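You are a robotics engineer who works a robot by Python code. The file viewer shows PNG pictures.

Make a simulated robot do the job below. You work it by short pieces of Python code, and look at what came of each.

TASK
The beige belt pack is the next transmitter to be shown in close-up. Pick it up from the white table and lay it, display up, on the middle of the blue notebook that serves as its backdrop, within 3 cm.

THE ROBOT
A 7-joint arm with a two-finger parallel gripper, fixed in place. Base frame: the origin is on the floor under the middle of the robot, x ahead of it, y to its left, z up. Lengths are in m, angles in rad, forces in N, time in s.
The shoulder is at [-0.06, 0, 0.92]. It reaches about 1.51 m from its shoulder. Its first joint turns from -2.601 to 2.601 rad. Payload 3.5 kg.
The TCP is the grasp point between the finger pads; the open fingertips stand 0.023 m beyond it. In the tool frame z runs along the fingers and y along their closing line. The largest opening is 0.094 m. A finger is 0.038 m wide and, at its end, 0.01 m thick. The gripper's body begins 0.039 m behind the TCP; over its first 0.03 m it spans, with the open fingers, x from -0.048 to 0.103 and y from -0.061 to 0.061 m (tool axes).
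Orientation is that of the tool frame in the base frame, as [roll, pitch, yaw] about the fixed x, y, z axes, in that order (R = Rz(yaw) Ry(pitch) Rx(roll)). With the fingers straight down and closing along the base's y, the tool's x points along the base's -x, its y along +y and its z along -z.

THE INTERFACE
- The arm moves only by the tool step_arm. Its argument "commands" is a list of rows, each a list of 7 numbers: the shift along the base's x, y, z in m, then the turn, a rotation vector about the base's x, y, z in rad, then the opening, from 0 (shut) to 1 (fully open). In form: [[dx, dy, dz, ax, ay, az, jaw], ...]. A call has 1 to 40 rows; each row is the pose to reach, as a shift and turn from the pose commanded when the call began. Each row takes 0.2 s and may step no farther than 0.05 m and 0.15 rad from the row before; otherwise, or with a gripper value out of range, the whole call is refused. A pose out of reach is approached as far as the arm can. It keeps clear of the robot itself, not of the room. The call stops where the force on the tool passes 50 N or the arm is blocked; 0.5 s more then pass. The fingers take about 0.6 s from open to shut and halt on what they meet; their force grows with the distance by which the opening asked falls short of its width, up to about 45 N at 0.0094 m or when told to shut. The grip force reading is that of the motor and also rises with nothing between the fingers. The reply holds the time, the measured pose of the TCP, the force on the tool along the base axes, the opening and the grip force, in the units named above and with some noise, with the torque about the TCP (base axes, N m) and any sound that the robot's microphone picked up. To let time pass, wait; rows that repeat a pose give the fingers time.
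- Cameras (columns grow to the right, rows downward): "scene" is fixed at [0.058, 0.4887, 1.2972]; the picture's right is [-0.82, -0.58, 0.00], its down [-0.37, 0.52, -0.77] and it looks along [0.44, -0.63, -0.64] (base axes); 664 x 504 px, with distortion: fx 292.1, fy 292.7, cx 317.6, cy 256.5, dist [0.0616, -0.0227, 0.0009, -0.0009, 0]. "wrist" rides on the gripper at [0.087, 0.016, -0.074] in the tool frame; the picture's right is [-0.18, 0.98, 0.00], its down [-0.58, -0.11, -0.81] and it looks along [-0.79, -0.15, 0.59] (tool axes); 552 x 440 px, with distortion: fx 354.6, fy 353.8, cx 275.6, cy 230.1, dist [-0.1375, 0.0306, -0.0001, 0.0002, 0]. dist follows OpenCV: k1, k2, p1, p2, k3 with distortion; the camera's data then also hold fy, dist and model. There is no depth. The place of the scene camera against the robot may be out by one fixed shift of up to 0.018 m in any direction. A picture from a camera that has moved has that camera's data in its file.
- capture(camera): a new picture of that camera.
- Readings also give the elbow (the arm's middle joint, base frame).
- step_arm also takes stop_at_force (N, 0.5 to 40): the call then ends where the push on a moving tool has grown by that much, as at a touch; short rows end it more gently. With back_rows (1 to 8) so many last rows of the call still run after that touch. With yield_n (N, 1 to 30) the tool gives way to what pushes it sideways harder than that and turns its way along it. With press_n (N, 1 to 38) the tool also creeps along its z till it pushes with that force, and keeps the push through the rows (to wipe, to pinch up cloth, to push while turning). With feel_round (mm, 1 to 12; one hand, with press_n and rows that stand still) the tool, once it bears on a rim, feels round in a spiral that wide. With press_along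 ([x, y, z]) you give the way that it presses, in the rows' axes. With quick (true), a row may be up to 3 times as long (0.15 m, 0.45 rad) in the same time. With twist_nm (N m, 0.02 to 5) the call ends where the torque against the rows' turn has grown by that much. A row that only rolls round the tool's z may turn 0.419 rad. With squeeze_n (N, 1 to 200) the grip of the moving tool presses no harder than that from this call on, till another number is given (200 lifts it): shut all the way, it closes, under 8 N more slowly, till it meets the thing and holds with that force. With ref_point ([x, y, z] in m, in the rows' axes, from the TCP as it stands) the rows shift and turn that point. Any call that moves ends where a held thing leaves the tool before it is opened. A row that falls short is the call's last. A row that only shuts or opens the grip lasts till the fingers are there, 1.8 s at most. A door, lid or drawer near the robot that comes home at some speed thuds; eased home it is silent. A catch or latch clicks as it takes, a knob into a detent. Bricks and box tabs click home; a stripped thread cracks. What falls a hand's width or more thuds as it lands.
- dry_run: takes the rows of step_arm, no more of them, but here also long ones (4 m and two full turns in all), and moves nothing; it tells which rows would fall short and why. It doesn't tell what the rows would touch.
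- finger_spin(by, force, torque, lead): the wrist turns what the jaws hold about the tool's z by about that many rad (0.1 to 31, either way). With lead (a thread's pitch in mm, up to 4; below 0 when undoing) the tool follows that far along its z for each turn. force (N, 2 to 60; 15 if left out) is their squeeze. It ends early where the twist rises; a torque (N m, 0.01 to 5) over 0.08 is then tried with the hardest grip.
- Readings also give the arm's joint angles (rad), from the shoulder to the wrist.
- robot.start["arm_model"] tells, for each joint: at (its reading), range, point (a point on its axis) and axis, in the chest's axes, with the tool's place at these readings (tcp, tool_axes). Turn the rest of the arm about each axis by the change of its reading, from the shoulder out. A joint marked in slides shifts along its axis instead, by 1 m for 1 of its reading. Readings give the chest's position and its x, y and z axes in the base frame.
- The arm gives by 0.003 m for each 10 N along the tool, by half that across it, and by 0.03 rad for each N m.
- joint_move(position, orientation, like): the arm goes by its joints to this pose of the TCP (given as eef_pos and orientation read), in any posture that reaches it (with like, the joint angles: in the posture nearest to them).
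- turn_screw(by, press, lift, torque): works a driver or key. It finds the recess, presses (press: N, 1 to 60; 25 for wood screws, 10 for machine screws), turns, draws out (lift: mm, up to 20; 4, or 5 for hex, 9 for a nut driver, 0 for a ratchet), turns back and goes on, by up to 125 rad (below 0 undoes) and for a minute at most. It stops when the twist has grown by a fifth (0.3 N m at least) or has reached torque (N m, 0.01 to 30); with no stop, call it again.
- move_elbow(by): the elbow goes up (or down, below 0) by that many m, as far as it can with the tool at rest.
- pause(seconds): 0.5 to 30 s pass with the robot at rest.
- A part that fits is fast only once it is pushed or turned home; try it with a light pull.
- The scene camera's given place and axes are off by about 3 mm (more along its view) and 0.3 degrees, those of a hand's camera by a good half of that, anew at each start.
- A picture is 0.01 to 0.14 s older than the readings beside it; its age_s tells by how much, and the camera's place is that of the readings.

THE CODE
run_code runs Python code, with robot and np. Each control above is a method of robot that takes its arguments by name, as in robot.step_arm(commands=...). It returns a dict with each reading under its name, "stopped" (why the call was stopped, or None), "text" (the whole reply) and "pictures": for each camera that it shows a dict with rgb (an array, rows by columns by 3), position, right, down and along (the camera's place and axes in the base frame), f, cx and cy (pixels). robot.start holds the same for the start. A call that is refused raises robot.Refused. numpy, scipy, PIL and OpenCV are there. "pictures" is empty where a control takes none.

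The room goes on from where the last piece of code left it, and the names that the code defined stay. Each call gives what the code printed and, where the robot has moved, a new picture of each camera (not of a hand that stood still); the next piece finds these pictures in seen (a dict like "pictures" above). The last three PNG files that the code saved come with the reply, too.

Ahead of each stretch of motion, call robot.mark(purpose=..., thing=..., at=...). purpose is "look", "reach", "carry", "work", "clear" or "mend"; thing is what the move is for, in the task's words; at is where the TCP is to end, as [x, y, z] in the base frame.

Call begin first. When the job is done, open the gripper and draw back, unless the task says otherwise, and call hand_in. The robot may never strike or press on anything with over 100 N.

Request:
begin()

```text
The code runs in /workdir/runs/start0.
clock: 0.0
eef_pos: [0.5163, -0.5417, 0.9927]
orientation: [-3.14, 0.0, 3.141]
ft_force: [-0.6, -0.5, 0.5]
torque: [0.01, 0.02, 0.0]
gripper_width: 0.0937
grasp_force: 0.1
joint angles: [0.754, 1.873, 0.129, 0.159, 0.0, -1.871, -0.754]
elbow: [0.4475, -0.4756, 1.1354]
chest position: [-0.0601, -0.0005, 0.9193]
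chest axes: [[1.0, -0.0002, 0.0004], [0.0002, 1.0, 0.0007], [-0.0004, -0.0007, 1.0]]
at 0 s; pictures: scene, wrist
```

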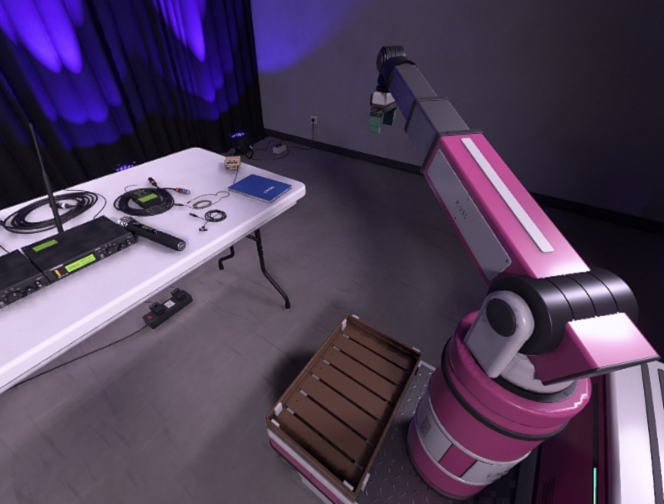

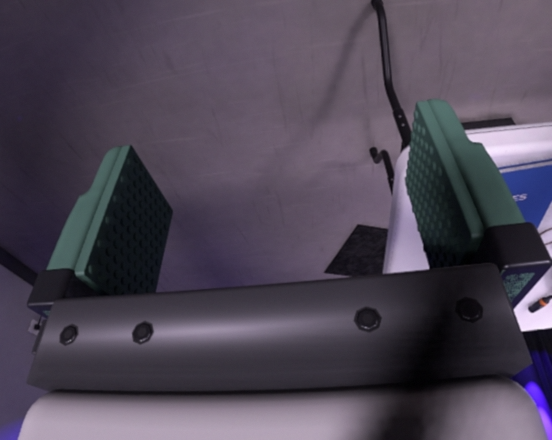

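```python
from PIL import Image
import cv2
print(robot.start.keys())
for k,v in robot.start['pictures'].items():
    print(k,{a:(b if a!='rgb' else b.shape) for a,b in v.items()})
print(robot.start['arm_model'])
print(robot.start['text'])
sc=robot.start['pictures']['scene']
im=Image.fromarray(sc['rgb'])
im.crop((170,130,320,240)).resize((1200,880),Image.BICUBIC).save('a.png')
im.crop((0,100,332,352)).resize((1328,1008),Image.BICUBIC).save('b.png')
```

```text
dict_keys(['stopped', 'text', 'clock', 'eef_pos', 'orientation', 'ft_force', 'torque', 'gripper_width', 'grasp_force', 'joint angles', 'elbow', 'chest position', 'chest axes', 'pictures', 'arm_model'])
scene {'position': array([0.058 , 0.4887, 1.2972]), 'right': array([-0.816 , -0.5781,  0.    ]), 'down': array([-0.3704,  0.5228, -0.7678]), 'along': array([ 0.4439, -0.6265, -0.6407]), 'f': 292.1, 'cx': 317.6, 'cy': 256.5, 'fy': 292.7, 'dist': array([ 0.0616, -0.0227,  0.0009, -0.0009,  0.    ]), 'model': 'radial', 'age_s': 0.022, 'rgb': (504, 664, 3)}
wrist {'position': array([ 0.4302, -0.5261,  1.0674]), 'right': array([1.847e-01, 9.828e-01, 9.000e-04]), 'down': array([ 0.5819, -0.1101,  0.8058]), 'along': array([ 0.792 , -0.1483, -0.5923]), 'f': 354.6, 'cx': 275.6, 'cy': 230.1, 'fy': 353.8, 'dist': array([-1.375e-01,  3.060e-02, -1.000e-04,  2.000e-04,  0.000e+00]), 'model': 'radial', 'age_s': 0.027, 'rgb': (440, 552, 3)}
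{'at': [0.75398, 1.87204, 0.12985, 0.15865, -0.00017, -1.87187, -0.75381], 'range': [[-2.56563, 2.56563], [0.66323, 2.40855], [0.0, 0.40143], [0.0, 0.40143], [-2.86234, 2.86234], [-2.00713, 2.00713], [-3.00197, 3.00197]], 'point': [[0.0003, 0.0006, -0.1291], [0.0003, 0.0007, 0.0009], [0.3831, -0.3587, 0.1642], [0.5075, -0.4754, 0.2172], [0.5075, -0.4754, 0.2172], [0.5771, -0.5408, 0.2469], [0.5771, -0.5408, 0.1819]], 'axis': [[-0.0004, -0.0007, -1.0], [-0.6846, -0.7289, 0.0008], [0.6962, -0.6536, 0.2969], [0.6962, -0.6536, 0.2969], [0.6962, -0.6536, 0.2969], [-0.6846, -0.7289, 0.0009], [-0.0003, -0.0009, -1.0]], 'slides': [False, False, True, True, False, False, False], 'tcp': [0.577, -0.5409, 0.0749], 'tool_axes': [[-1.0, 0.0003, 0.0003], [0.0003, 1.0, -0.0009], [-0.0003, -0.0009, -1.0]]}
clock: 0.0
eef_pos: [0.5163, -0.5417, 0.9927]
orientation: [-3.14, 0.0, 3.141]
ft_force: [-0.6, -0.5, 0.5]
torque: [0.01, 0.02, 0.0]
gripper_width: 0.0937
grasp_force: 0.1
joint angles: [0.754, 1.873, 0.129, 0.159, 0.0, -1.871, -0.754]
elbow: [0.4475, -0.4756, 1.1354]
chest position: [-0.0601, -0.0005, 0.9193]
chest axes: [[1.0, -0.0002, 0.0004], [0.0002, 1.0, 0.0007], [-0.0004, -0.0007, 1.0]]
at 0 s; pictures: a.png, b.png
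```

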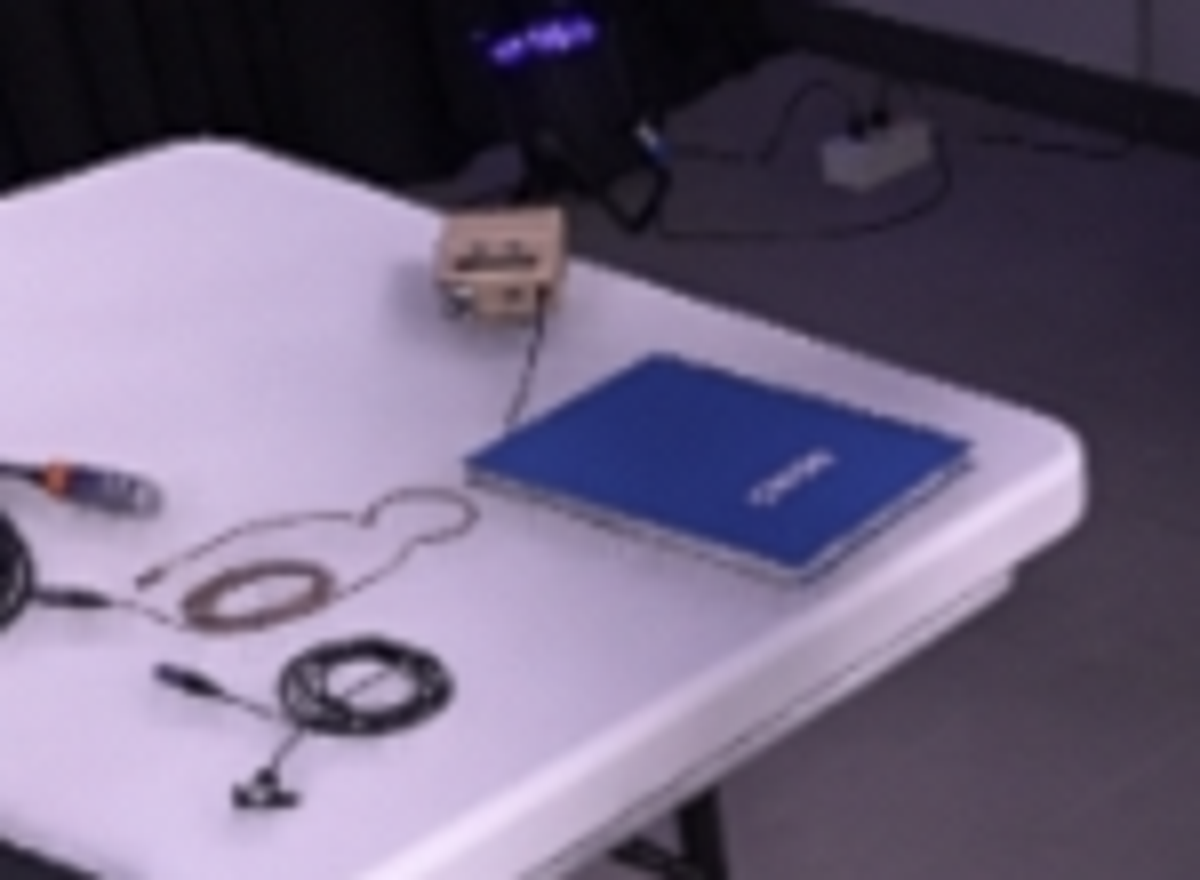

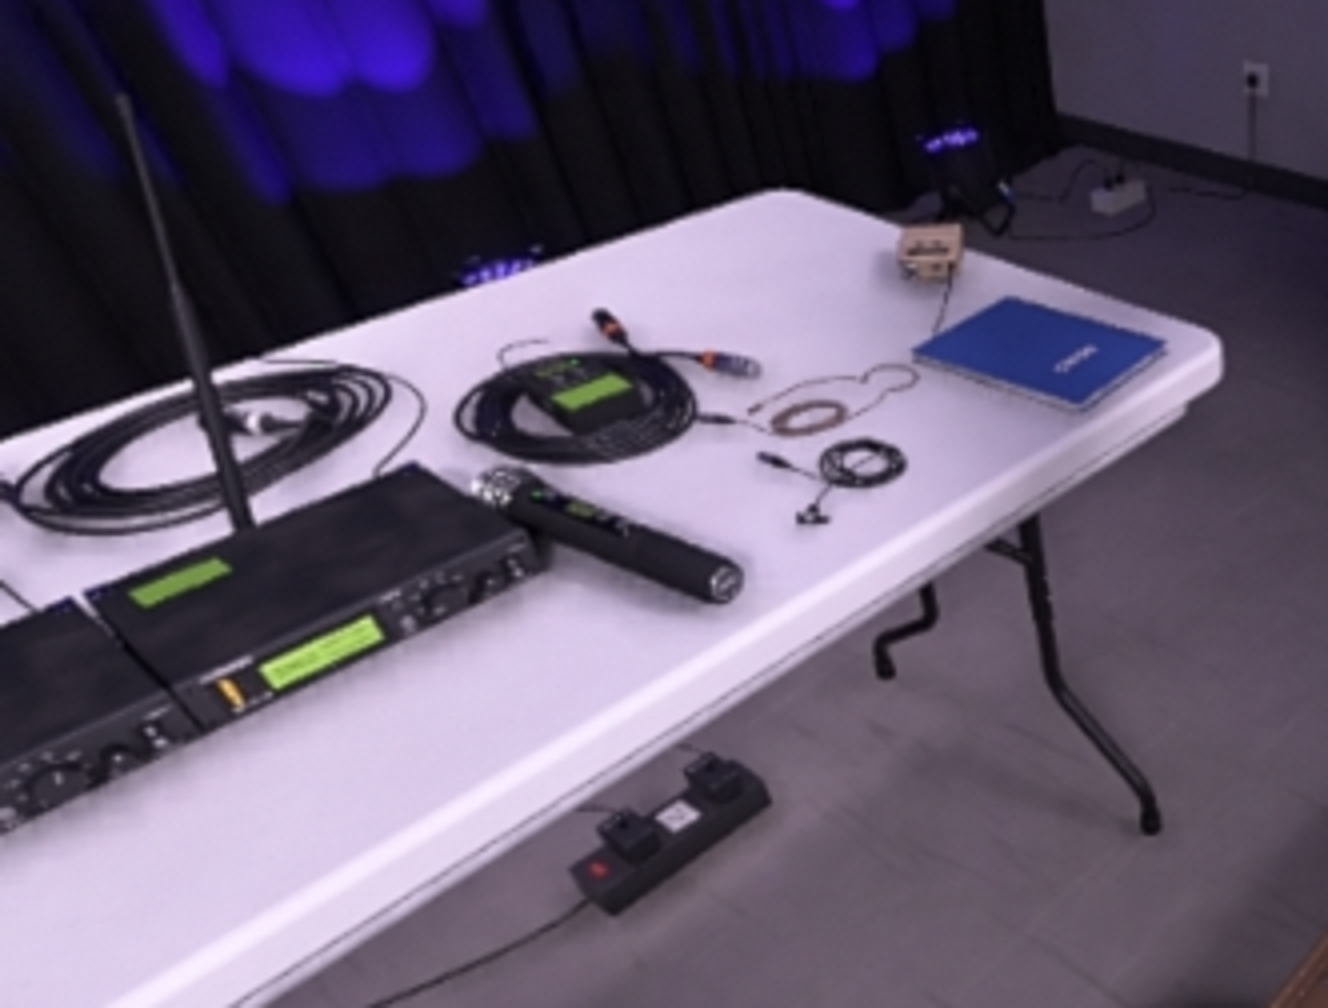

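```python
wr=robot.start['pictures']['wrist']
Image.fromarray(wr['rgb']).crop((372,90,552,350)).resize((900,1300),Image.BICUBIC).save('a.png')
def K(c): return np.array([[c['f'],0,c['cx']],[0,c['fy'],c['cy']],[0,0,1]])
def Rc(c): return np.array([c['right'],c['down'],c['along']]).T
def ray(c,u,v):
    p=cv2.undistortPointsIter(np.array([[[u,v]]],float),K(c),np.array(c['dist']),None,None,(3,100,1e-10))[0,0]
    d=Rc(c)@np.array([p[0],p[1],1.]); return d/np.linalg.norm(d)
def onz(c,u,v,z):
    d=ray(c,u,v); o=np.array(c['position']); return o+d*(z-o[2])/d[2]
def proj(c,P):
    P=np.atleast_2d(np.array(P,float)); q=(P-np.array(c['position']))@Rc(c)
    return cv2.projectPoints(q,np.zeros(3),np.zeros(3),K(c),np.array(c['dist']))[0][:,0]
def tri(obs):
    A=np.zeros((3,3));b=np.zeros(3)
    for c,u,v in obs:
        d=ray(c,u,v);M=np.eye(3)-np.outer(d,d);A+=M;b+=M@np.array(c['position'])
    P=np.linalg.solve(A,b)
    return P,[np.round(proj(c,P)[0]-[u,v],1) for c,u,v in obs]
def S(x,y): return (170+(x+.5)/8-.5,130+(y+.5)/8-.5)
for z in (0.70,0.74,0.78):
    print(z)
    for n,p in dict(nb1=(466,462),nb2=(660,352),nb3=(974,444),nb4=(802,570),pk=(503,240),ant=(513,420),corner=(1080,440),c2=(205,138)).items():
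        print(n,onz(sc,*S(*p),z).round(3))
Image.fromarray(sc['rgb']).crop((215,145,251,190)).resize((36*24,45*24),Image.BICUBIC).save('b.png')
```

```text
0.7
nb1 [ 1.068 -0.254  0.7  ]
nb2 [ 1.084 -0.418  0.7  ]
nb3 [ 0.857 -0.435  0.7  ]
nb4 [ 0.838 -0.273  0.7  ]
pk [ 1.287 -0.48   0.7  ]
ant [ 1.086 -0.305  0.7  ]
corner [ 0.811 -0.473  0.7  ]
c2 [ 1.589 -0.482  0.7  ]
0.74
nb1 [ 1.001 -0.204  0.74 ]
nb2 [ 1.016 -0.358  0.74 ]
nb3 [ 0.803 -0.373  0.74 ]
nb4 [ 0.786 -0.222  0.74 ]
pk [ 1.205 -0.415  0.74 ]
ant [ 1.017 -0.252  0.74 ]
corner [ 0.761 -0.409  0.74 ]
c2 [ 1.487 -0.417  0.74 ]
0.78
nb1 [ 0.933 -0.155  0.78 ]
nb2 [ 0.947 -0.297  0.78 ]
nb3 [ 0.75  -0.311  0.78 ]
nb4 [ 0.734 -0.171  0.78 ]
pk [ 1.122 -0.351  0.78 ]
ant [ 0.949 -0.198  0.78 ]
corner [ 0.71  -0.344  0.78 ]
c2 [ 1.384 -0.352  0.78 ]
at 0 s; pictures: a.png, b.png
```

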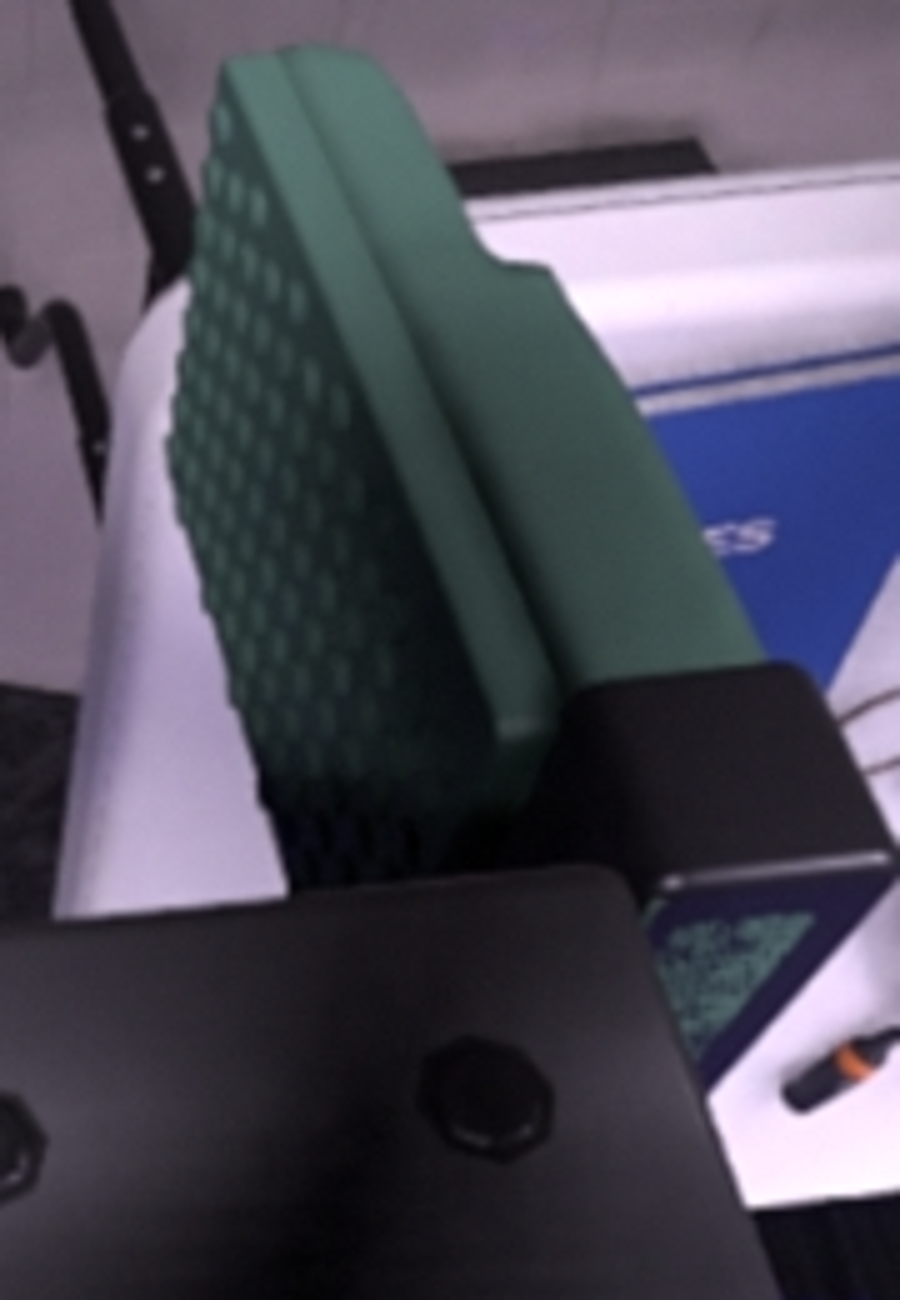

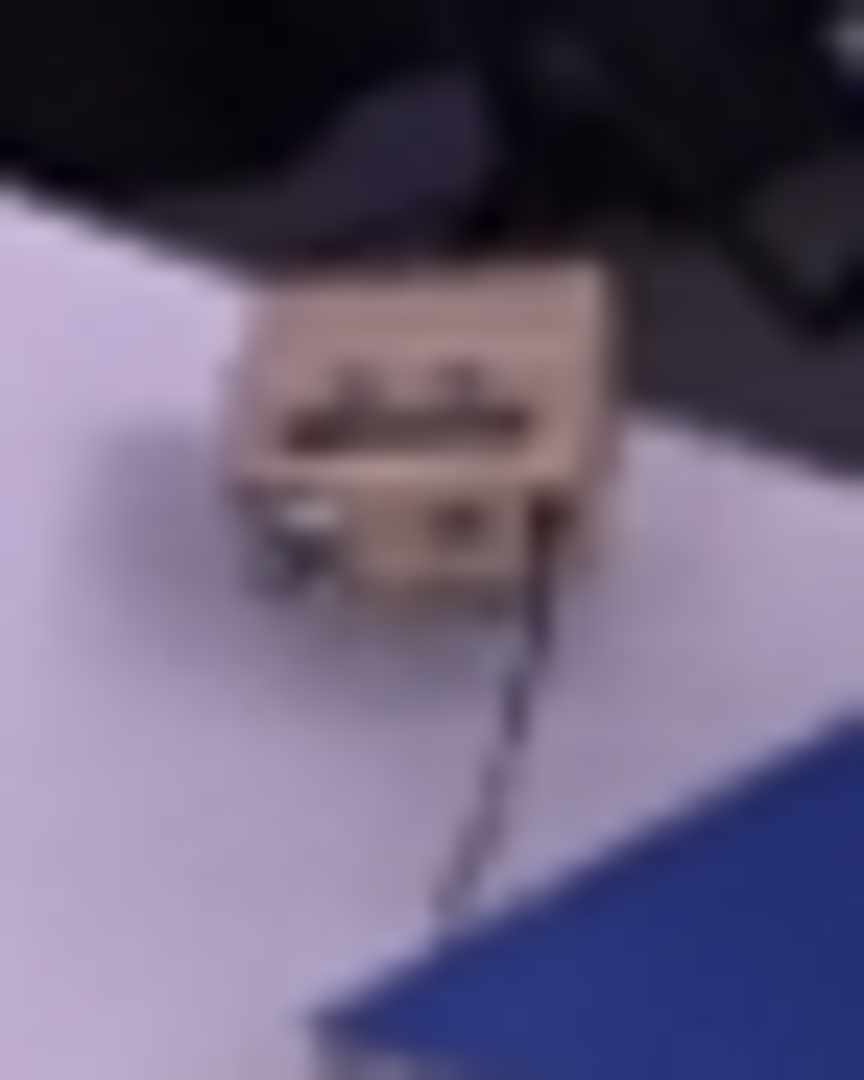

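```python
def W(x,y): return (372+(x+.5)/5-.5,90+(y+.5)/5-.5)
def B(x,y): return ((x+.5)/4-.5,100+(y+.5)/4-.5)
print(tri([(sc,*S(760,500)),(wr,*W(760,535))]))
print(tri([(sc,*B(611,331)),(wr,*W(856,1061))]))
print(tri([(sc,*B(711,361)),(wr,*W(856,1061))]))
for z in (.73,.74,.75,.76):
    print(z,[onz(wr,*W(*p),z).round(3) for p in [(650,417),(895,375),(895,560),(832,690)]])
    print(z,[onz(sc,*S(*p),z).round(3) for p in [(466,462),(660,352),(974,444),(802,570)]])
```

```text
(array([ 0.83530319, -0.24641699,  0.75272804]), [array([-0.2, -0.3]), array([-0.2, -0.9])])
(array([ 1.25344251, -0.03904446,  0.75151236]), [array([0.2, 0.3]), array([0.1, 0.5])])
(array([ 1.167349  , -0.08076968,  0.75617281]), [array([-2.9, -6.3]), array([ -1. , -11.9])])
0.73 [array([ 0.808, -0.278,  0.73 ]), array([ 0.802, -0.209,  0.73 ]), array([ 0.887, -0.173,  0.73 ]), array([ 0.958, -0.166,  0.73 ])]
0.73 [array([ 1.017, -0.217,  0.73 ]), array([ 1.033, -0.373,  0.73 ]), array([ 0.817, -0.388,  0.73 ]), array([ 0.799, -0.235,  0.73 ])]
0.74 [array([ 0.797, -0.285,  0.74 ]), array([ 0.791, -0.219,  0.74 ]), array([ 0.874, -0.184,  0.74 ]), array([ 0.943, -0.176,  0.74 ])]
0.74 [array([ 1.001, -0.204,  0.74 ]), array([ 1.016, -0.358,  0.74 ]), array([ 0.803, -0.373,  0.74 ]), array([ 0.786, -0.222,  0.74 ])]
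0.75 [array([ 0.786, -0.293,  0.75 ]), array([ 0.78 , -0.228,  0.75 ]), array([ 0.86 , -0.194,  0.75 ]), array([ 0.927, -0.187,  0.75 ])]
0.75 [array([ 0.984, -0.192,  0.75 ]), array([ 0.998, -0.342,  0.75 ]), array([ 0.79 , -0.357,  0.75 ]), array([ 0.773, -0.209,  0.75 ])]
0.76 [array([ 0.774, -0.3  ,  0.76 ]), array([ 0.769, -0.238,  0.76 ]), array([ 0.847, -0.205,  0.76 ]), array([ 0.911, -0.198,  0.76 ])]
0.76 [array([ 0.967, -0.179,  0.76 ]), array([ 0.981, -0.327,  0.76 ]), array([ 0.776, -0.342,  0.76 ]), array([ 0.76 , -0.196,  0.76 ])]
at 0 s; pictures: none, as the robot has not moved
```

```python
def P_(x,y): return (215+(x+.5)/24-.5,145+(y+.5)/24-.5)
for z in (.76,.765,.77):
    c=np.array([onz(sc,*P_(*p),z) for p in [(232,478),(255,280),(612,255),(580,472)]])
    print(z,c.round(3),c.mean(0).round(3),[np.linalg.norm(c[i]-c[(i+1)%4]).round(3) for i in range(4)])
    d=(c[0]+c[3]-c[1]-c[2]);print(np.degrees(np.arctan2(d[1],d[0]))); d=(c[3]+c[2]-c[1]-c[0]);print(np.degrees(np.arctan2(d[1],d[0])))
print(onz(sc,*P_(575,580),.743),onz(sc,*P_(350,595),.743))
print([onz(sc,*P_(*p),.757).round(3) for p in [(548,510),(450,920)]])
nb=np.array([onz(sc,*S(*p),.752) for p in [(466,462),(660,352),(974,444),(802,570)]]);print(nb,nb.mean(0))
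print(onz(sc,*S(573,255),.74),onz(sc,*S(1050,415),.74),onz(sc,*S(440,212),.74))
```

```text
0.76 [[ 1.151 -0.322  0.76 ]
 [ 1.222 -0.391  0.76 ]
 [ 1.175 -0.442  0.76 ]
 [ 1.101 -0.363  0.76 ]] [ 1.162 -0.379  0.76 ] [np.float64(0.099), np.float64(0.069), np.float64(0.109), np.float64(0.064)]
134.7338840656056
-136.35813852294123
0.765 [[ 1.14  -0.315  0.765]
 [ 1.211 -0.383  0.765]
 [ 1.165 -0.433  0.765]
 [ 1.091 -0.355  0.765]] [ 1.152 -0.371  0.765] [np.float64(0.098), np.float64(0.068), np.float64(0.108), np.float64(0.064)]
134.7338840656056
-136.35813852294115
0.77 [[ 1.13  -0.307  0.77 ]
 [ 1.2   -0.374  0.77 ]
 [ 1.155 -0.425  0.77 ]
 [ 1.081 -0.347  0.77 ]] [ 1.142 -0.363  0.77 ] [np.float64(0.097), np.float64(0.068), np.float64(0.107), np.float64(0.063)]
134.73388406560554
-136.35813852294118
[ 1.09683372 -0.35386261  0.743     ] [ 1.12547199 -0.32411332  0.743     ]
[array([ 1.098, -0.352,  0.757]), array([ 0.984, -0.223,  0.757])]
[[ 0.98026901 -0.18941747  0.752     ]
 [ 0.99489585 -0.33927979  0.752     ]
 [ 0.78710975 -0.3542111   0.752     ]
 [ 0.77053934 -0.20659922  0.752     ]] [ 0.88320349 -0.2723769   0.752     ]
[ 1.1541811  -0.42441653  0.74      ] [ 0.79162456 -0.42269412  0.74      ] [ 1.26870045 -0.42281623  0.74      ]
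at 0 s; pictures: none, as the robot has not moved
```

```python
from scipy.spatial.transform import Rotation as Rot
cmd_p=np.array([0.5163,-0.5417,0.9927]); cmd_yaw=0.0   # yaw relative to the start
def path_rows(pts,dyaw=0.,jaw=1.,vmax=0.046,n=None):
    # pts: Bezier control points (relative), eased in and out
    pts=np.array([[0,0,0]]+[list(p) for p in pts],float)
    t=np.linspace(0,1,400)
    from math import comb
    m=len(pts)-1
    C=sum(comb(m,i)*((1-t)**(m-i)*t**i)[:,None]*pts[i] for i in range(m+1))
    s=np.r_[0,np.cumsum(np.linalg.norm(np.diff(C,axis=0),axis=1))];L=s[-1]
    def prof(n):
        v=np.minimum(np.minimum(np.arange(1,n+1),np.arange(n,0,-1))/3.,1.);return np.cumsum(v)/v.sum()
    if n is None:
        n=2
        while max(np.diff(np.r_[0,prof(n)]))*L>vmax or max(np.diff(np.r_[0,prof(n)]))*abs(dyaw)>0.13:n+=1
    rows=[]
    for f in prof(n):
        p=[np.interp(f*L,s,C[:,k]) for k in range(3)]
        rows.append([*map(float,p),0.,0.,float(dyaw*f),float(jaw)])
    return rows
tgt=np.array([1.105,-0.326,0.865])
d=tgt-cmd_p
rows=path_rows([d*[.65,.9,.2],d],dyaw=-np.pi/4)
print(len(rows)); r=robot.dry_run(commands=rows); print(r['text'])
```

```text
17
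every row is in reach
at 0 s; pictures: scene, wrist
```

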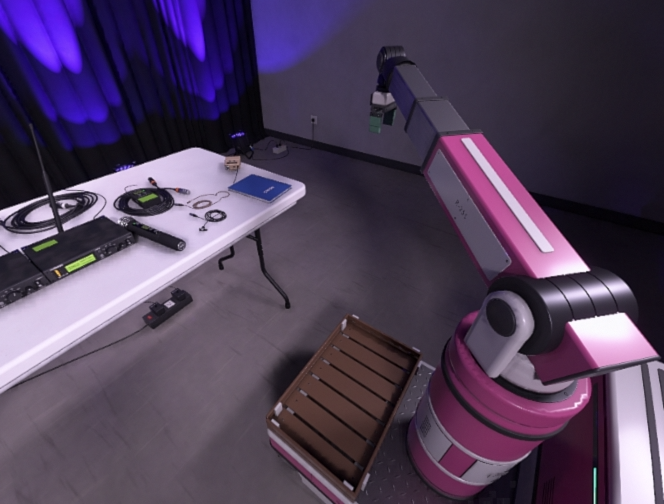

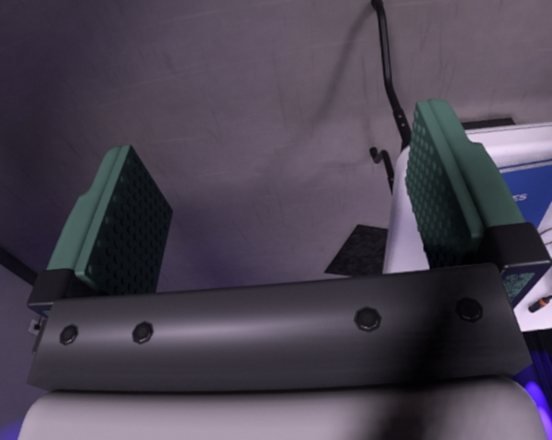

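```python
robot.mark(purpose="reach",thing="beige belt pack",at=list(map(float,tgt)))
r=robot.step_arm(commands=rows); print(r['text'])
cmd_p=tgt.copy(); cmd_yaw=-np.pi/4
w1=r['pictures']['wrist']; s1=r['pictures']['scene']
Image.fromarray(w1['rgb']).resize((1104,880),Image.BICUBIC).save('a.png')
```

```text
clock: 4.5
eef_pos: [1.1034, -0.3245, 0.865]
orientation: [-3.14, -0.004, 2.359]
ft_force: [0.0, -0.7, -0.6]
torque: [0.03, -0.01, -0.04]
gripper_width: 0.0937
grasp_force: 0.1
joint angles: [0.272, 1.667, 0.325, 0.349, 0.0, -1.672, 0.51]
elbow: [1.0074, -0.296, 1.0261]
joints allow a turn about the tool's z of: [2.443, -3.491]
chest position: [-0.0598, -0.0002, 0.9193]
chest axes: [[1.0, 0.0001, 0.0], [-0.0001, 1.0, 0.0003], [0.0, -0.0003, 1.0]]
Traceback (most recent call last):
  File "code6", line 5, in <module>
    w1=r['pictures']['wrist']; s1=r['pictures']['scene']
       ~~~~~~~~~~~~~^^^^^^^^^
KeyError: 'wrist'
at 4 s; pictures: scene, wrist
```

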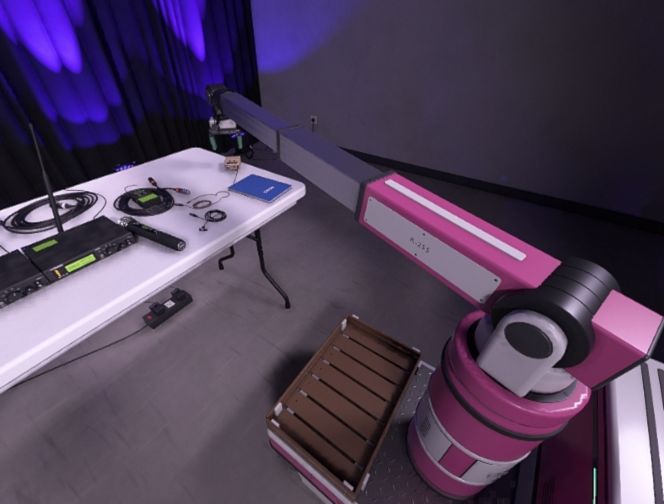

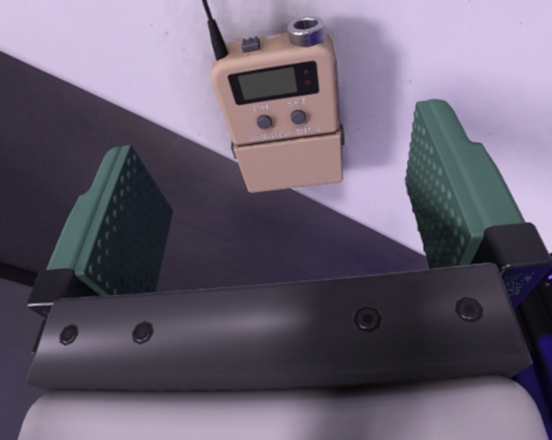

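```python
w1=seen['wrist']; s1=seen['scene']
print({a:b for a,b in w1.items() if a!='rgb'})
Image.fromarray(w1['rgb']).crop((190,0,370,210)).resize((1080,1260),Image.BICUBIC).save('a.png')
Image.fromarray(s1['rgb']).crop((190,100,310,210)).resize((1200,1100),Image.BICUBIC).save('b.png')
```

```text
{'position': array([ 1.0545, -0.2528,  0.9383]), 'right': array([ 0.8232,  0.5677, -0.0041]), 'down': array([ 0.3405, -0.488 ,  0.8037]), 'along': array([ 0.4542, -0.663 , -0.595 ]), 'f': 354.6, 'cx': 275.6, 'cy': 230.1, 'fy': 353.8, 'dist': array([-1.375e-01,  3.060e-02, -1.000e-04,  2.000e-04,  0.000e+00]), 'model': 'radial', 'age_s': 0.039}
at 4 s; pictures: a.png, b.png
```

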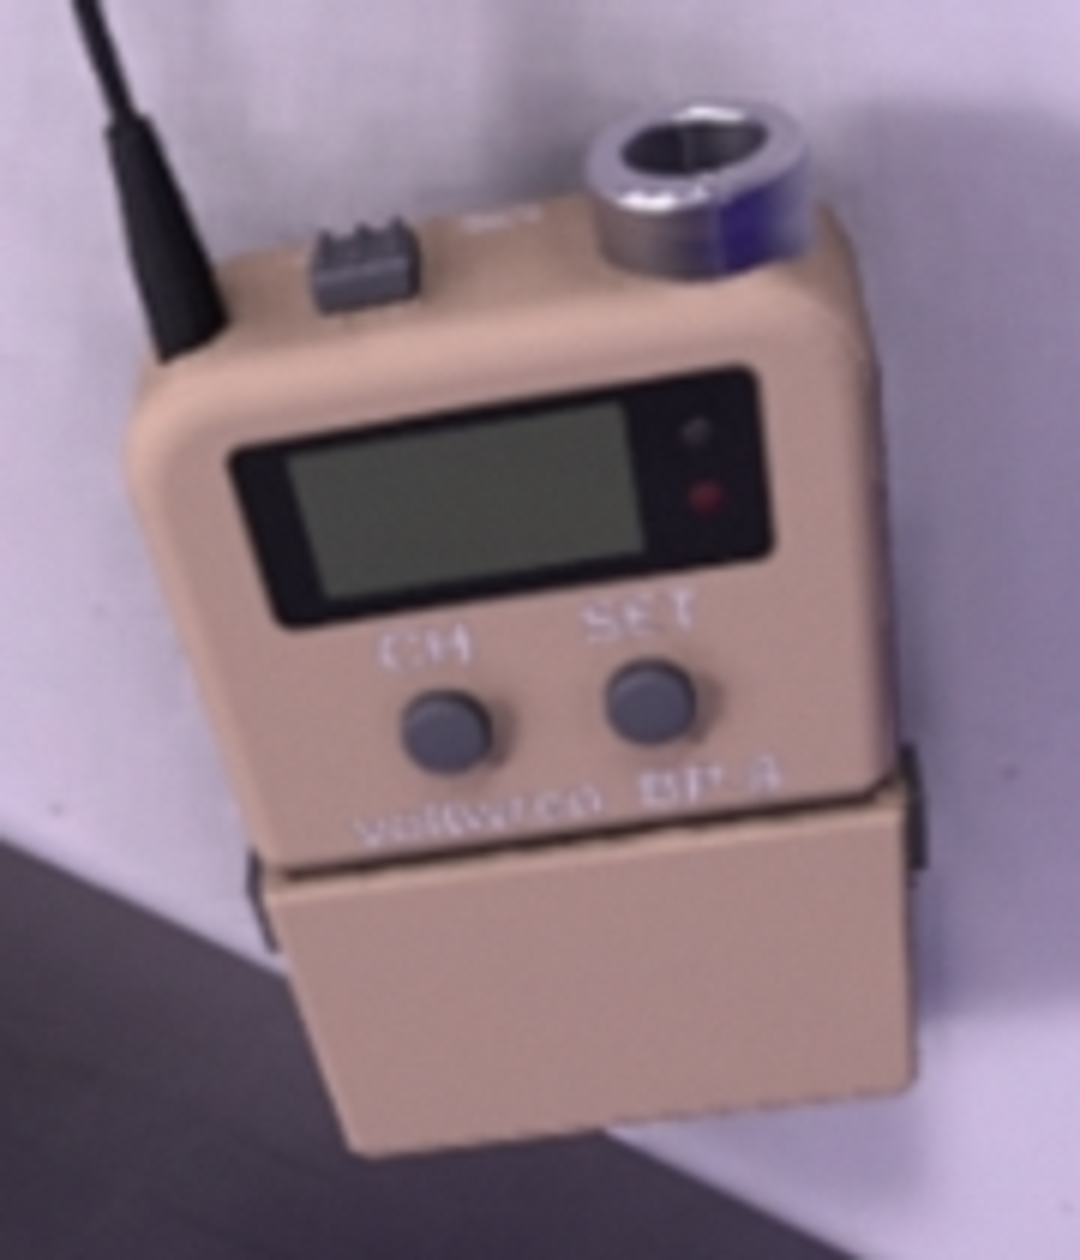

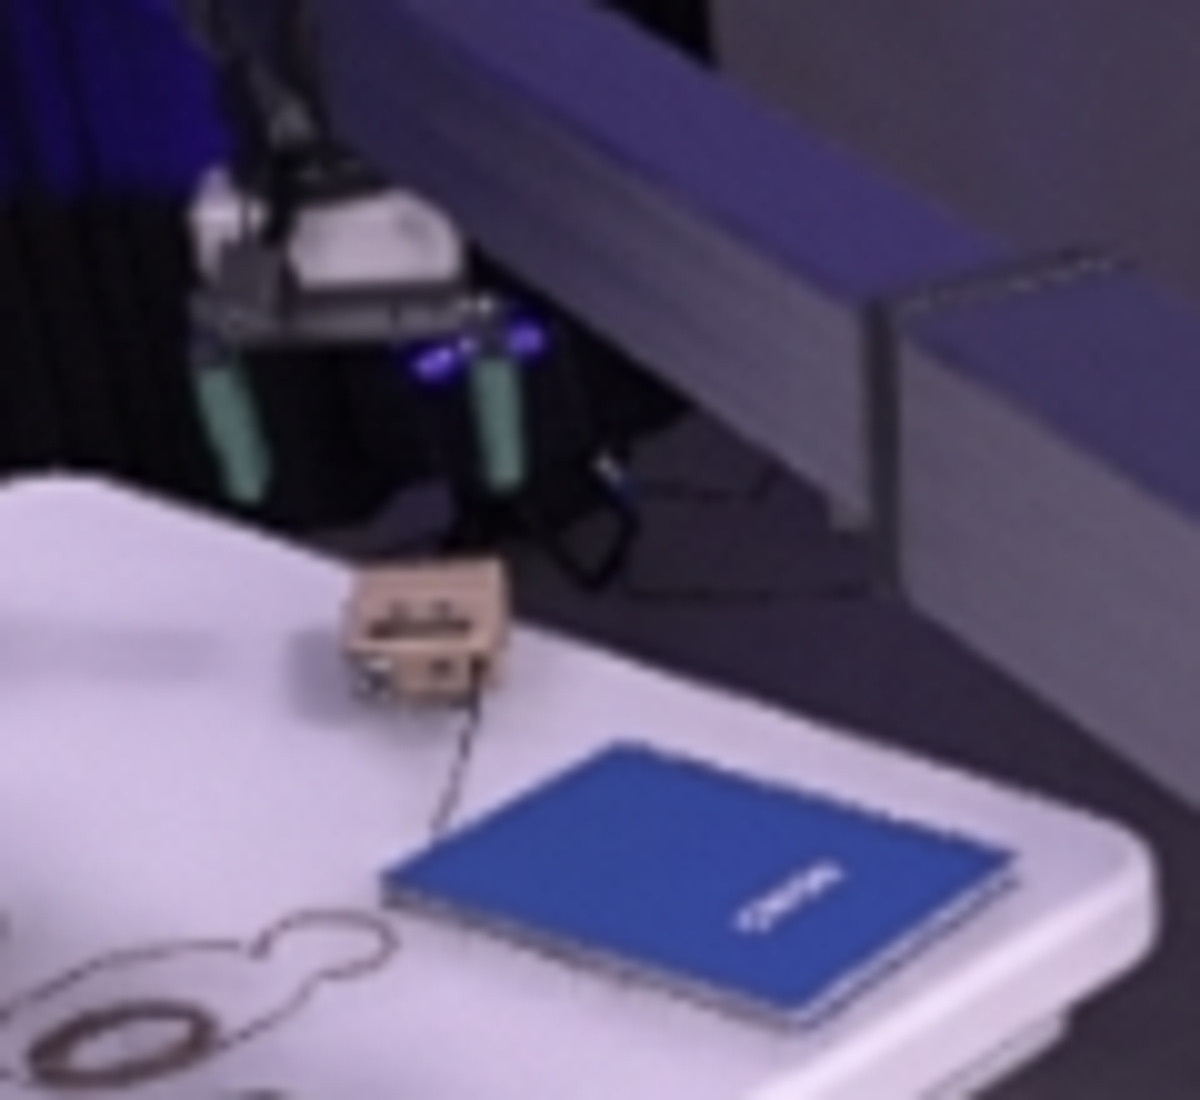

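```python
def W1(x,y): return (190+(x+.5)/6-.5,(y+.5)/6-.5)
def S1(x,y): return (190+(x+.5)/10-.5,100+(y+.5)/10-.5)
p=np.array(r['eef_pos']);R=Rot.from_euler('xyz',r['orientation']).as_matrix()
for sgn in (1,-1):
    for x in (.019,0,-.019):
        q=p+R@np.array([x,sgn*.052,.023]); uv=proj(s1,q)[0]
        print(sgn,x,((uv-[190,100]+.5)*10-.5).round(0))
print('farL',tri([(w1,*W1(355,1160)),(sc,*P_(612,255))]))
print('farR',tri([(w1,*W1(915,1088)),(sc,*P_(255,280))]))
print('CH',tri([(w1,*W1(445,733)),(sc,*P_(460,383))]))
print('SET',tri([(w1,*W1(651,705)),(sc,*P_(352,388))]))
print('sw',tri([(w1,*W1(365,250)),(sc,*P_(460,522))]))
print('jack',tri([(w1,*W1(697,150)),(sc,*P_(295,550))]))
pts=dict(farL=(352,1160),farR=(917,1088),seamL=(268,885),seamR=(903,790),dispTL=(226,452),dispTR=(757,362),dispBL=(280,635),dispBR=(778,552),sideL=(128,460),sideR=(872,350),top=(490,350),CH=(445,733),SET=(651,705))
for z in (.762,.767,.772):
    Q={k:onz(w1,*W1(*v),z) for k,v in pts.items()}
    print(z,{k:v[:2].round(4).tolist() for k,v in Q.items()})
    for a,b in (('farL','farR'),('seamL','seamR'),('dispTL','dispTR'),('dispBL','dispBR'),('farL','seamL'),('farR','seamR'),('farL','sideL'),('farR','sideR')):
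        d=Q[b]-Q[a];print('  ',a,b,np.linalg.norm(d).round(4),np.degrees(np.arctan2(d[1],d[0])).round(1))
print([onz(w1,u,v,.735).round(3) for u,v in [(0,51),(235,160),(420,254)]])
```

```text
1 0.019 [254. 508.]
1 0 [258. 492.]
1 -0.019 [262. 476.]
-1 0.019 [509. 495.]
-1 0 [510. 479.]
-1 -0.019 [511. 464.]
farL (array([ 1.13879337, -0.4098714 ,  0.7771291 ]), [array([-1.5,  1.4]), array([-0.2,  0.2])])
farR (array([ 1.18202952, -0.36196822,  0.77822312]), [array([ 1.6, -0.6]), array([ 0.2, -0.1])])
CH (array([ 1.11616103, -0.35294182,  0.777091  ]), [array([ 1.9, -1.2]), array([ 0.2, -0.1])])
SET (array([ 1.12993515, -0.3395618 ,  0.7770904 ]), [array([ 2.7, -1.2]), array([ 0.3, -0.1])])
sw (array([ 1.08830154, -0.32384333,  0.7666929 ]), [array([ 0.8, -0.5]), array([ 0.1, -0. ])])
jack (array([ 1.10667657, -0.30188114,  0.76434879]), [array([ 3.3, -1.2]), array([ 0.4, -0.1])])
0.762 {'farL': [1.1465, -0.4229], 'farR': [1.1946, -0.374], 'seamL': [1.1166, -0.3908], 'seamR': [1.1636, -0.3426], 'dispTL': [1.0885, -0.349], 'dispTR': [1.122, -0.3154], 'dispBL': [1.1022, -0.363], 'dispBR': [1.1355, -0.3289], 'sideL': [1.0815, -0.3545], 'sideR': [1.1293, -0.3088], 'top': [1.1026, -0.3277], 'CH': [1.1215, -0.3636], 'SET': [1.1362, -0.3493]}
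   farL farR 0.0686 45.5
   seamL seamR 0.0672 45.7
   dispTL dispTR 0.0474 45.1
   dispBL dispBR 0.0477 45.7
   farL seamL 0.0439 132.9
   farR seamR 0.0441 134.7
   farL sideL 0.0943 133.5
   farR sideR 0.0923 135.0
0.767 {'farL': [1.1439, -0.4181], 'farR': [1.1906, -0.3705], 'seamL': [1.1149, -0.3869], 'seamR': [1.1605, -0.3401], 'dispTL': [1.0875, -0.3462], 'dispTR': [1.1201, -0.3136], 'dispBL': [1.1008, -0.3599], 'dispBR': [1.1332, -0.3267], 'sideL': [1.0808, -0.3516], 'sideR': [1.1272, -0.3072], 'top': [1.1012, -0.3256], 'CH': [1.1196, -0.3605], 'SET': [1.1339, -0.3465]}
   farL farR 0.0666 45.5
   seamL seamR 0.0653 45.7
   dispTL dispTR 0.0461 45.1
   dispBL dispBR 0.0463 45.7
   farL seamL 0.0427 132.9
   farR seamR 0.0428 134.7
   farL sideL 0.0917 133.5
   farR sideR 0.0896 135.0
0.772 {'farL': [1.1413, -0.4133], 'farR': [1.1866, -0.3671], 'seamL': [1.1131, -0.3829], 'seamR': [1.1574, -0.3375], 'dispTL': [1.0866, -0.3435], 'dispTR': [1.1182, -0.3119], 'dispBL': [1.0995, -0.3567], 'dispBR': [1.1309, -0.3245], 'sideL': [1.08, -0.3488], 'sideR': [1.1251, -0.3056], 'top': [1.0998, -0.3235], 'CH': [1.1177, -0.3574], 'SET': [1.1316, -0.3438]}
   farL farR 0.0647 45.5
   seamL seamR 0.0634 45.7
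   dispTL dispTR 0.0447 45.1
   dispBL dispBR 0.045 45.7
   farL seamL 0.0414 132.9
   farR seamR 0.0416 134.7
   farL sideL 0.089 133.5
   farR sideR 0.087 135.0
[array([ 0.965, -0.424,  0.735]), array([ 1.133, -0.423,  0.735]), array([ 1.363, -0.426,  0.735])]
at 4 s; pictures: none, as the robot has not moved
```

```python
zt=.772
Q={k:onz(w1,*W1(*v),zt) for k,v in pts.items()}
h=np.radians(135.3); ax=np.array([np.cos(h),np.sin(h),0]); lat=np.array([np.sin(h),-np.cos(h),0])
O=(Q['seamL']+Q['seamR'])/2
def loc(P): return np.array([(P-O)@ax,(P-O)@lat,P[2]]).round(4)
for k,v in Q.items(): print(k,loc(v))
for z in (.768,.764,.76):
    print(z,[loc(onz(w1,*W1(*v),z)) for v in [(910,748),(922,868),(255,850),(272,950)]])
print('end face', [loc(onz(w1,*W1(*v),z)) for v,z in [((490,320),.769),((490,208),.755),((490,208),.75)]])
print(O)
im=Image.fromarray(w1['rgb'])
a=np.hstack([np.array(im.crop((222,128,252,172)).resize((600,880),Image.BICUBIC)),np.array(im.crop((325,112,355,156)).resize((600,880),Image.BICUBIC))]);Image.fromarray(a).save('a.png')
```

```text
farL [-0.0416 -0.0334  0.772 ]
farR [-0.0414  0.0313  0.772 ]
seamL [-2.00e-04 -3.17e-02  7.72e-01]
seamR [2.00e-04 3.17e-02 7.72e-01]
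dispTL [ 0.0464 -0.0223  0.772 ]
dispTR [0.0462 0.0224 0.772 ]
dispBL [ 0.0279 -0.0227  0.772 ]
dispBR [0.0282 0.0223 0.772 ]
sideL [ 0.0473 -0.0307  0.772 ]
sideR [0.0457 0.0317 0.772 ]
top [0.051  0.0012 0.772 ]
CH [ 0.0145 -0.0103  0.772 ]
SET [0.0141 0.0091 0.772 ]
0.768 [array([0.002 , 0.0329, 0.768 ]), array([-0.0133,  0.0334,  0.768 ]), array([ 0.0013, -0.033 ,  0.768 ]), array([-0.0122, -0.035 ,  0.768 ])]
0.764 [array([-0.001 ,  0.0332,  0.764 ]), array([-0.0167,  0.0337,  0.764 ]), array([-0.0018, -0.0342,  0.764 ]), array([-0.0156, -0.0362,  0.764 ])]
0.76 [array([-0.0041,  0.0336,  0.76  ]), array([-0.0201,  0.0341,  0.76  ]), array([-0.0049, -0.0355,  0.76  ]), array([-0.019 , -0.0375,  0.76  ])]
end face [array([0.0521, 0.0014, 0.769 ]), array([0.0554, 0.0019, 0.755 ]), array([0.0533, 0.0014, 0.75  ])]
[ 1.13524178 -0.36023888  0.772     ]
at 4 s; pictures: a.png
```

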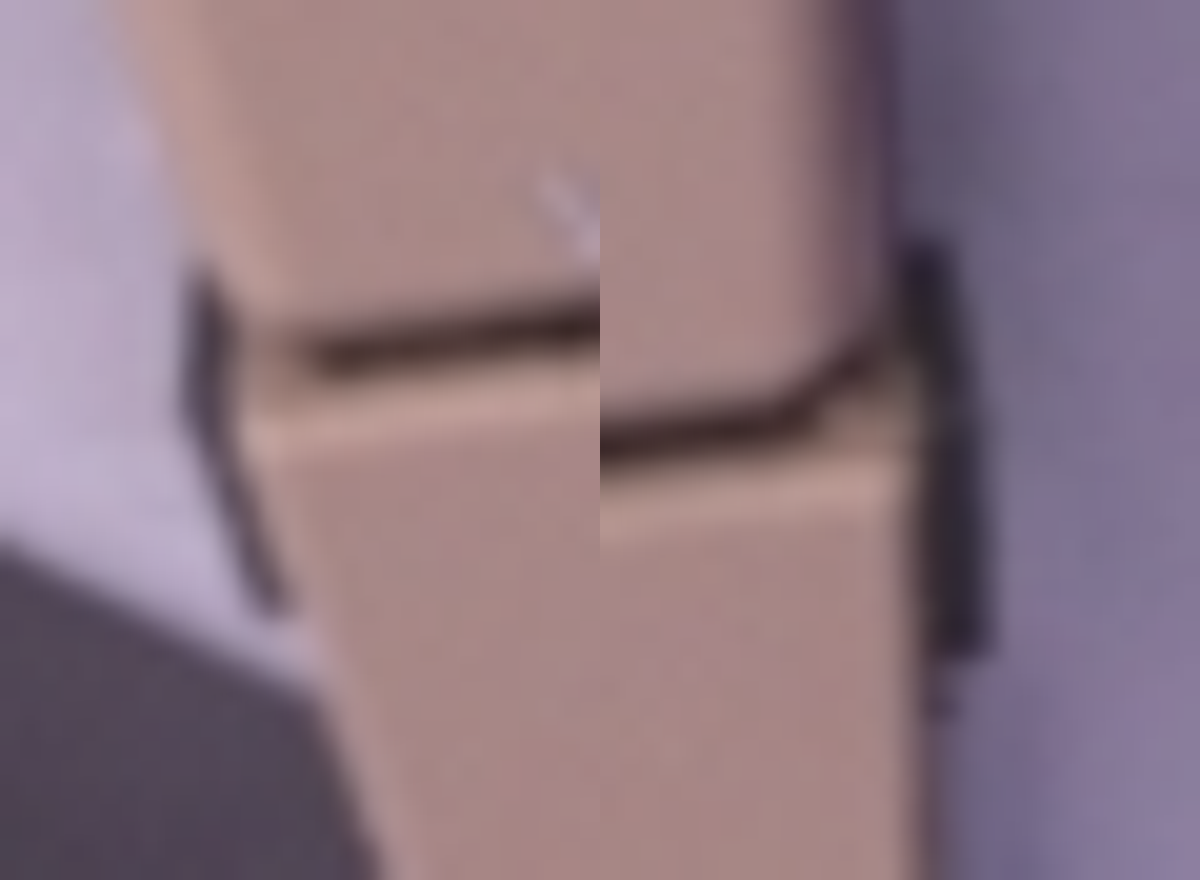

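```python
G=O+0.024*ax-0.0003*lat; G[2]=0.770
d=G-np.array(r['eef_pos'])
rows=path_rows([d*[1,1,.35],d*[1,1,.6],d],dyaw=0.003,vmax=0.028)
robot.mark(purpose="reach",thing="beige belt pack",at=list(map(float,G)))
r=robot.step_arm(commands=rows); print(G,len(rows)); print(r['text'])
```

```text
[ 1.11797158 -0.34357064  0.77      ] 6
clock: 6.2
eef_pos: [1.1205, -0.3462, 0.7705]
orientation: [-3.14, -0.004, 2.359]
ft_force: [0.3, 0.0, 0.8]
torque: [0.03, 0.02, 0.0]
gripper_width: 0.0937
grasp_force: 0.1
joint angles: [0.284, 1.59, 0.333, 0.356, 0.0, -1.593, 0.496]
elbow: [1.0234, -0.3198, 0.9438]
joints allow a turn about the tool's z of: [2.443, -3.491]
chest position: [-0.0598, -0.0003, 0.9193]
chest axes: [[1.0, 0.0, 0.0], [0.0, 1.0, 0.0004], [0.0, -0.0004, 1.0]]
at 6 s; pictures: scene, wrist
```

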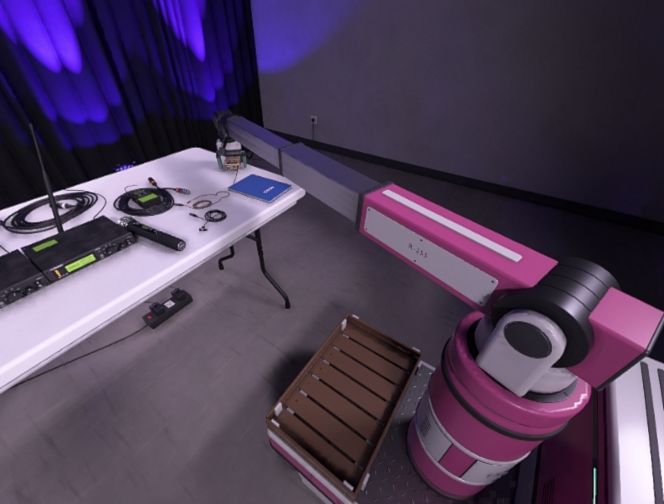

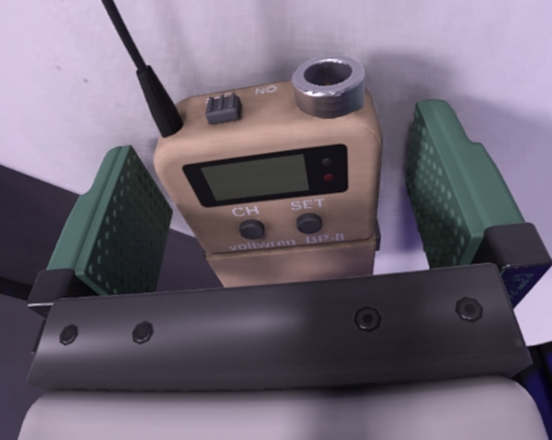

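```python
w2=seen['wrist']
Image.fromarray(w2['rgb']).crop((130,40,430,300)).resize((1200,1040),Image.BICUBIC).save('a.png')
print(robot.capture(camera='wrist')['text'])
```

```text
taken
at 6 s; pictures: a.png
```

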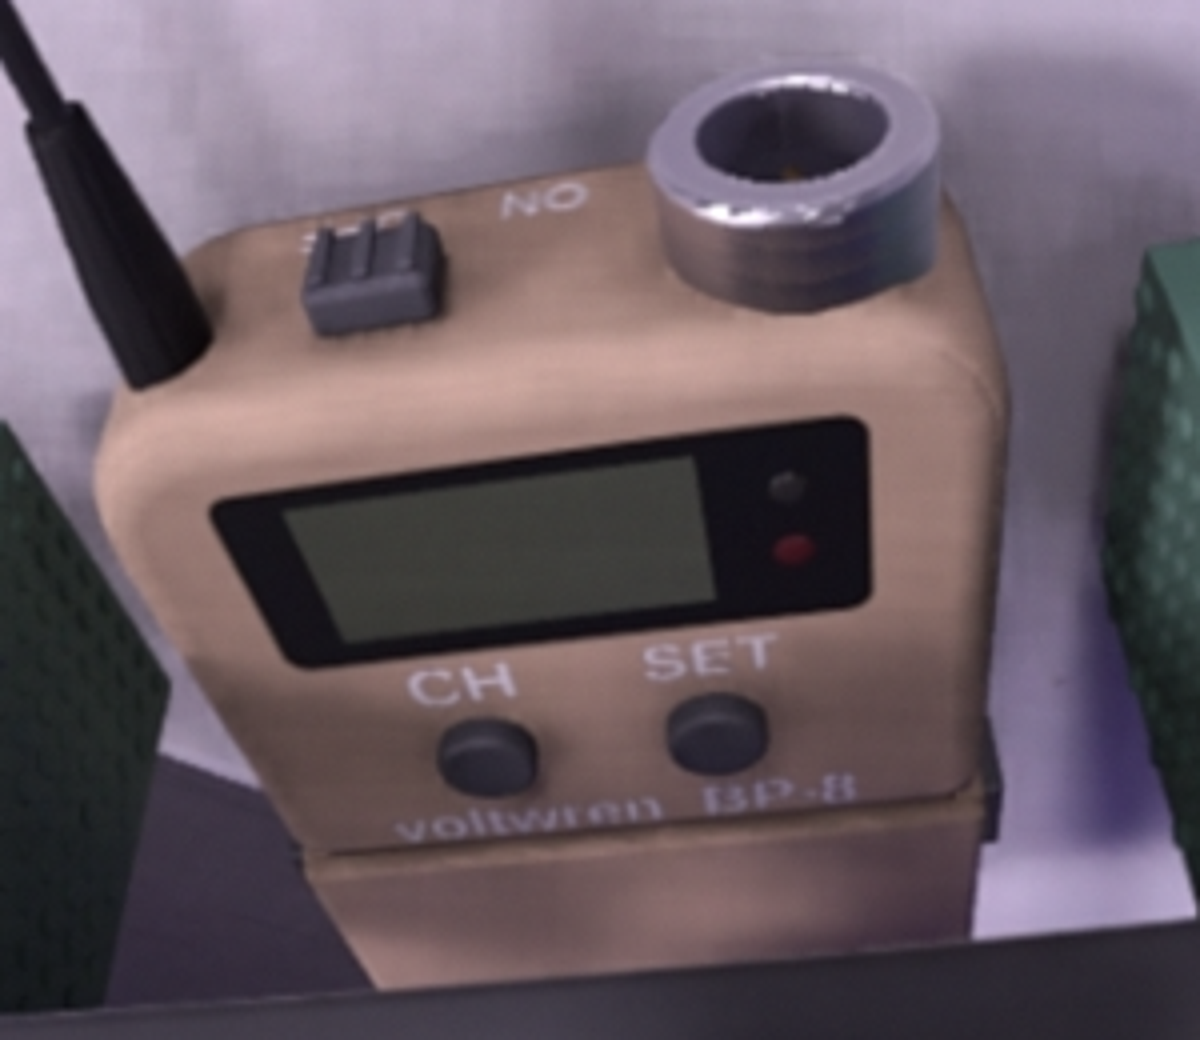

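```python
def W2(x,y): return (130+(x+.5)/4-.5,40+(y+.5)/4-.5)
p=np.array(r['eef_pos']);R=Rot.from_euler('xyz',r['orientation']).as_matrix()
M=dict(lcdTL=((288,458),(283,511)),lcdTR=((624,401),(694,456)),lcdBL=((327,599),(346,645)),lcdBR=((645,550),(717,598)),red=((706,497),(794,549)),seamL=((272,900),(308,880)),seamR=((903,803),(978,812)),catchRnearlow=((912,746),(988,714)),catchRfar=((927,868),(999,840)),catchRneartop=((922,792),(1001,792)),jack=((697,148),(793,133)))
for k,(a,b) in M.items():
    P,e=tri([(w1,*W1(*a)),(w2,*W2(*b))]);print(k,P.round(4),'tool',(R.T@(P-p)).round(4),e)
# pad corners in tool frame, on the plane y=+-0.047
def onpad(u,v,y):
    o=R.T@(np.array(w2['position'])-p);d=R.T@ray(w2,u,v);return (o+d*(y-o[1])/d[1]).round(4)
print(onpad(132,146,-.047),onpad(172,211,-.047),onpad(157,292,-.047),onpad(416,103,.047),onpad(406,180,.047),onpad(429,268,.047))
```

```text
lcdTL [ 1.0909 -0.3392  0.7755] tool [ 0.026  -0.0159 -0.0049] [array([0.8, 0.4]), array([-1.6, -0.7])]
lcdTR [ 1.1097 -0.3184  0.7777] tool [ 0.0273  0.0121 -0.0071] [array([ 0.6, -0.1]), array([-1.1,  0.1])]
lcdBL [ 1.1004 -0.3486  0.776 ] tool [ 0.0125 -0.0159 -0.0054] [array([1. , 0.3]), array([-1.8, -0.5])]
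lcdBR [ 1.1198 -0.3287  0.7765] tool [ 0.0129  0.0119 -0.0059] [array([ 0.8, -0.1]), array([-1.4,  0.2])]
red [ 1.1206 -0.3215  0.7771] tool [ 0.0174  0.0176 -0.0065] [array([ 0.8, -0.2]), array([-1.5,  0.3])]
seamL [ 1.1136 -0.3819  0.7751] tool [-0.0202 -0.0302 -0.0046] [array([0.4, 0.1]), array([-0.7, -0.2])]
seamR [ 1.1557 -0.3364  0.7764] tool [-0.0181  0.0317 -0.006 ] [array([-0., -0.]), array([ 0., -0.])]
catchRnearlow [ 1.1598 -0.3368  0.7636] tool [-0.0213  0.0344  0.0068] [array([ 0.7, -0.3]), array([-1.2,  0.4])]
catchRfar [ 1.1661 -0.3429  0.772 ] tool [-0.03    0.0345 -0.0017] [array([ 0.7, -0.3]), array([-1.1,  0.3])]
catchRneartop [ 1.1578 -0.3354  0.774 ] tool [-0.0189  0.034  -0.0037] [array([ 0.3, -0.1]), array([-0.5,  0.2])]
jack [ 1.1049 -0.3019  0.7675] tool [0.0423 0.0204 0.0031] [array([ 0.6, -0.3]), array([-1.1,  0.6])]
[ 0.0186 -0.047   0.0197] [-0.0167 -0.047   0.0188] [-0.0185 -0.047  -0.0179] [0.0206 0.047  0.0169] [-0.0125  0.047   0.0164] [-0.0156  0.047  -0.0194]
at 6 s; pictures: none, as the robot has not moved
```

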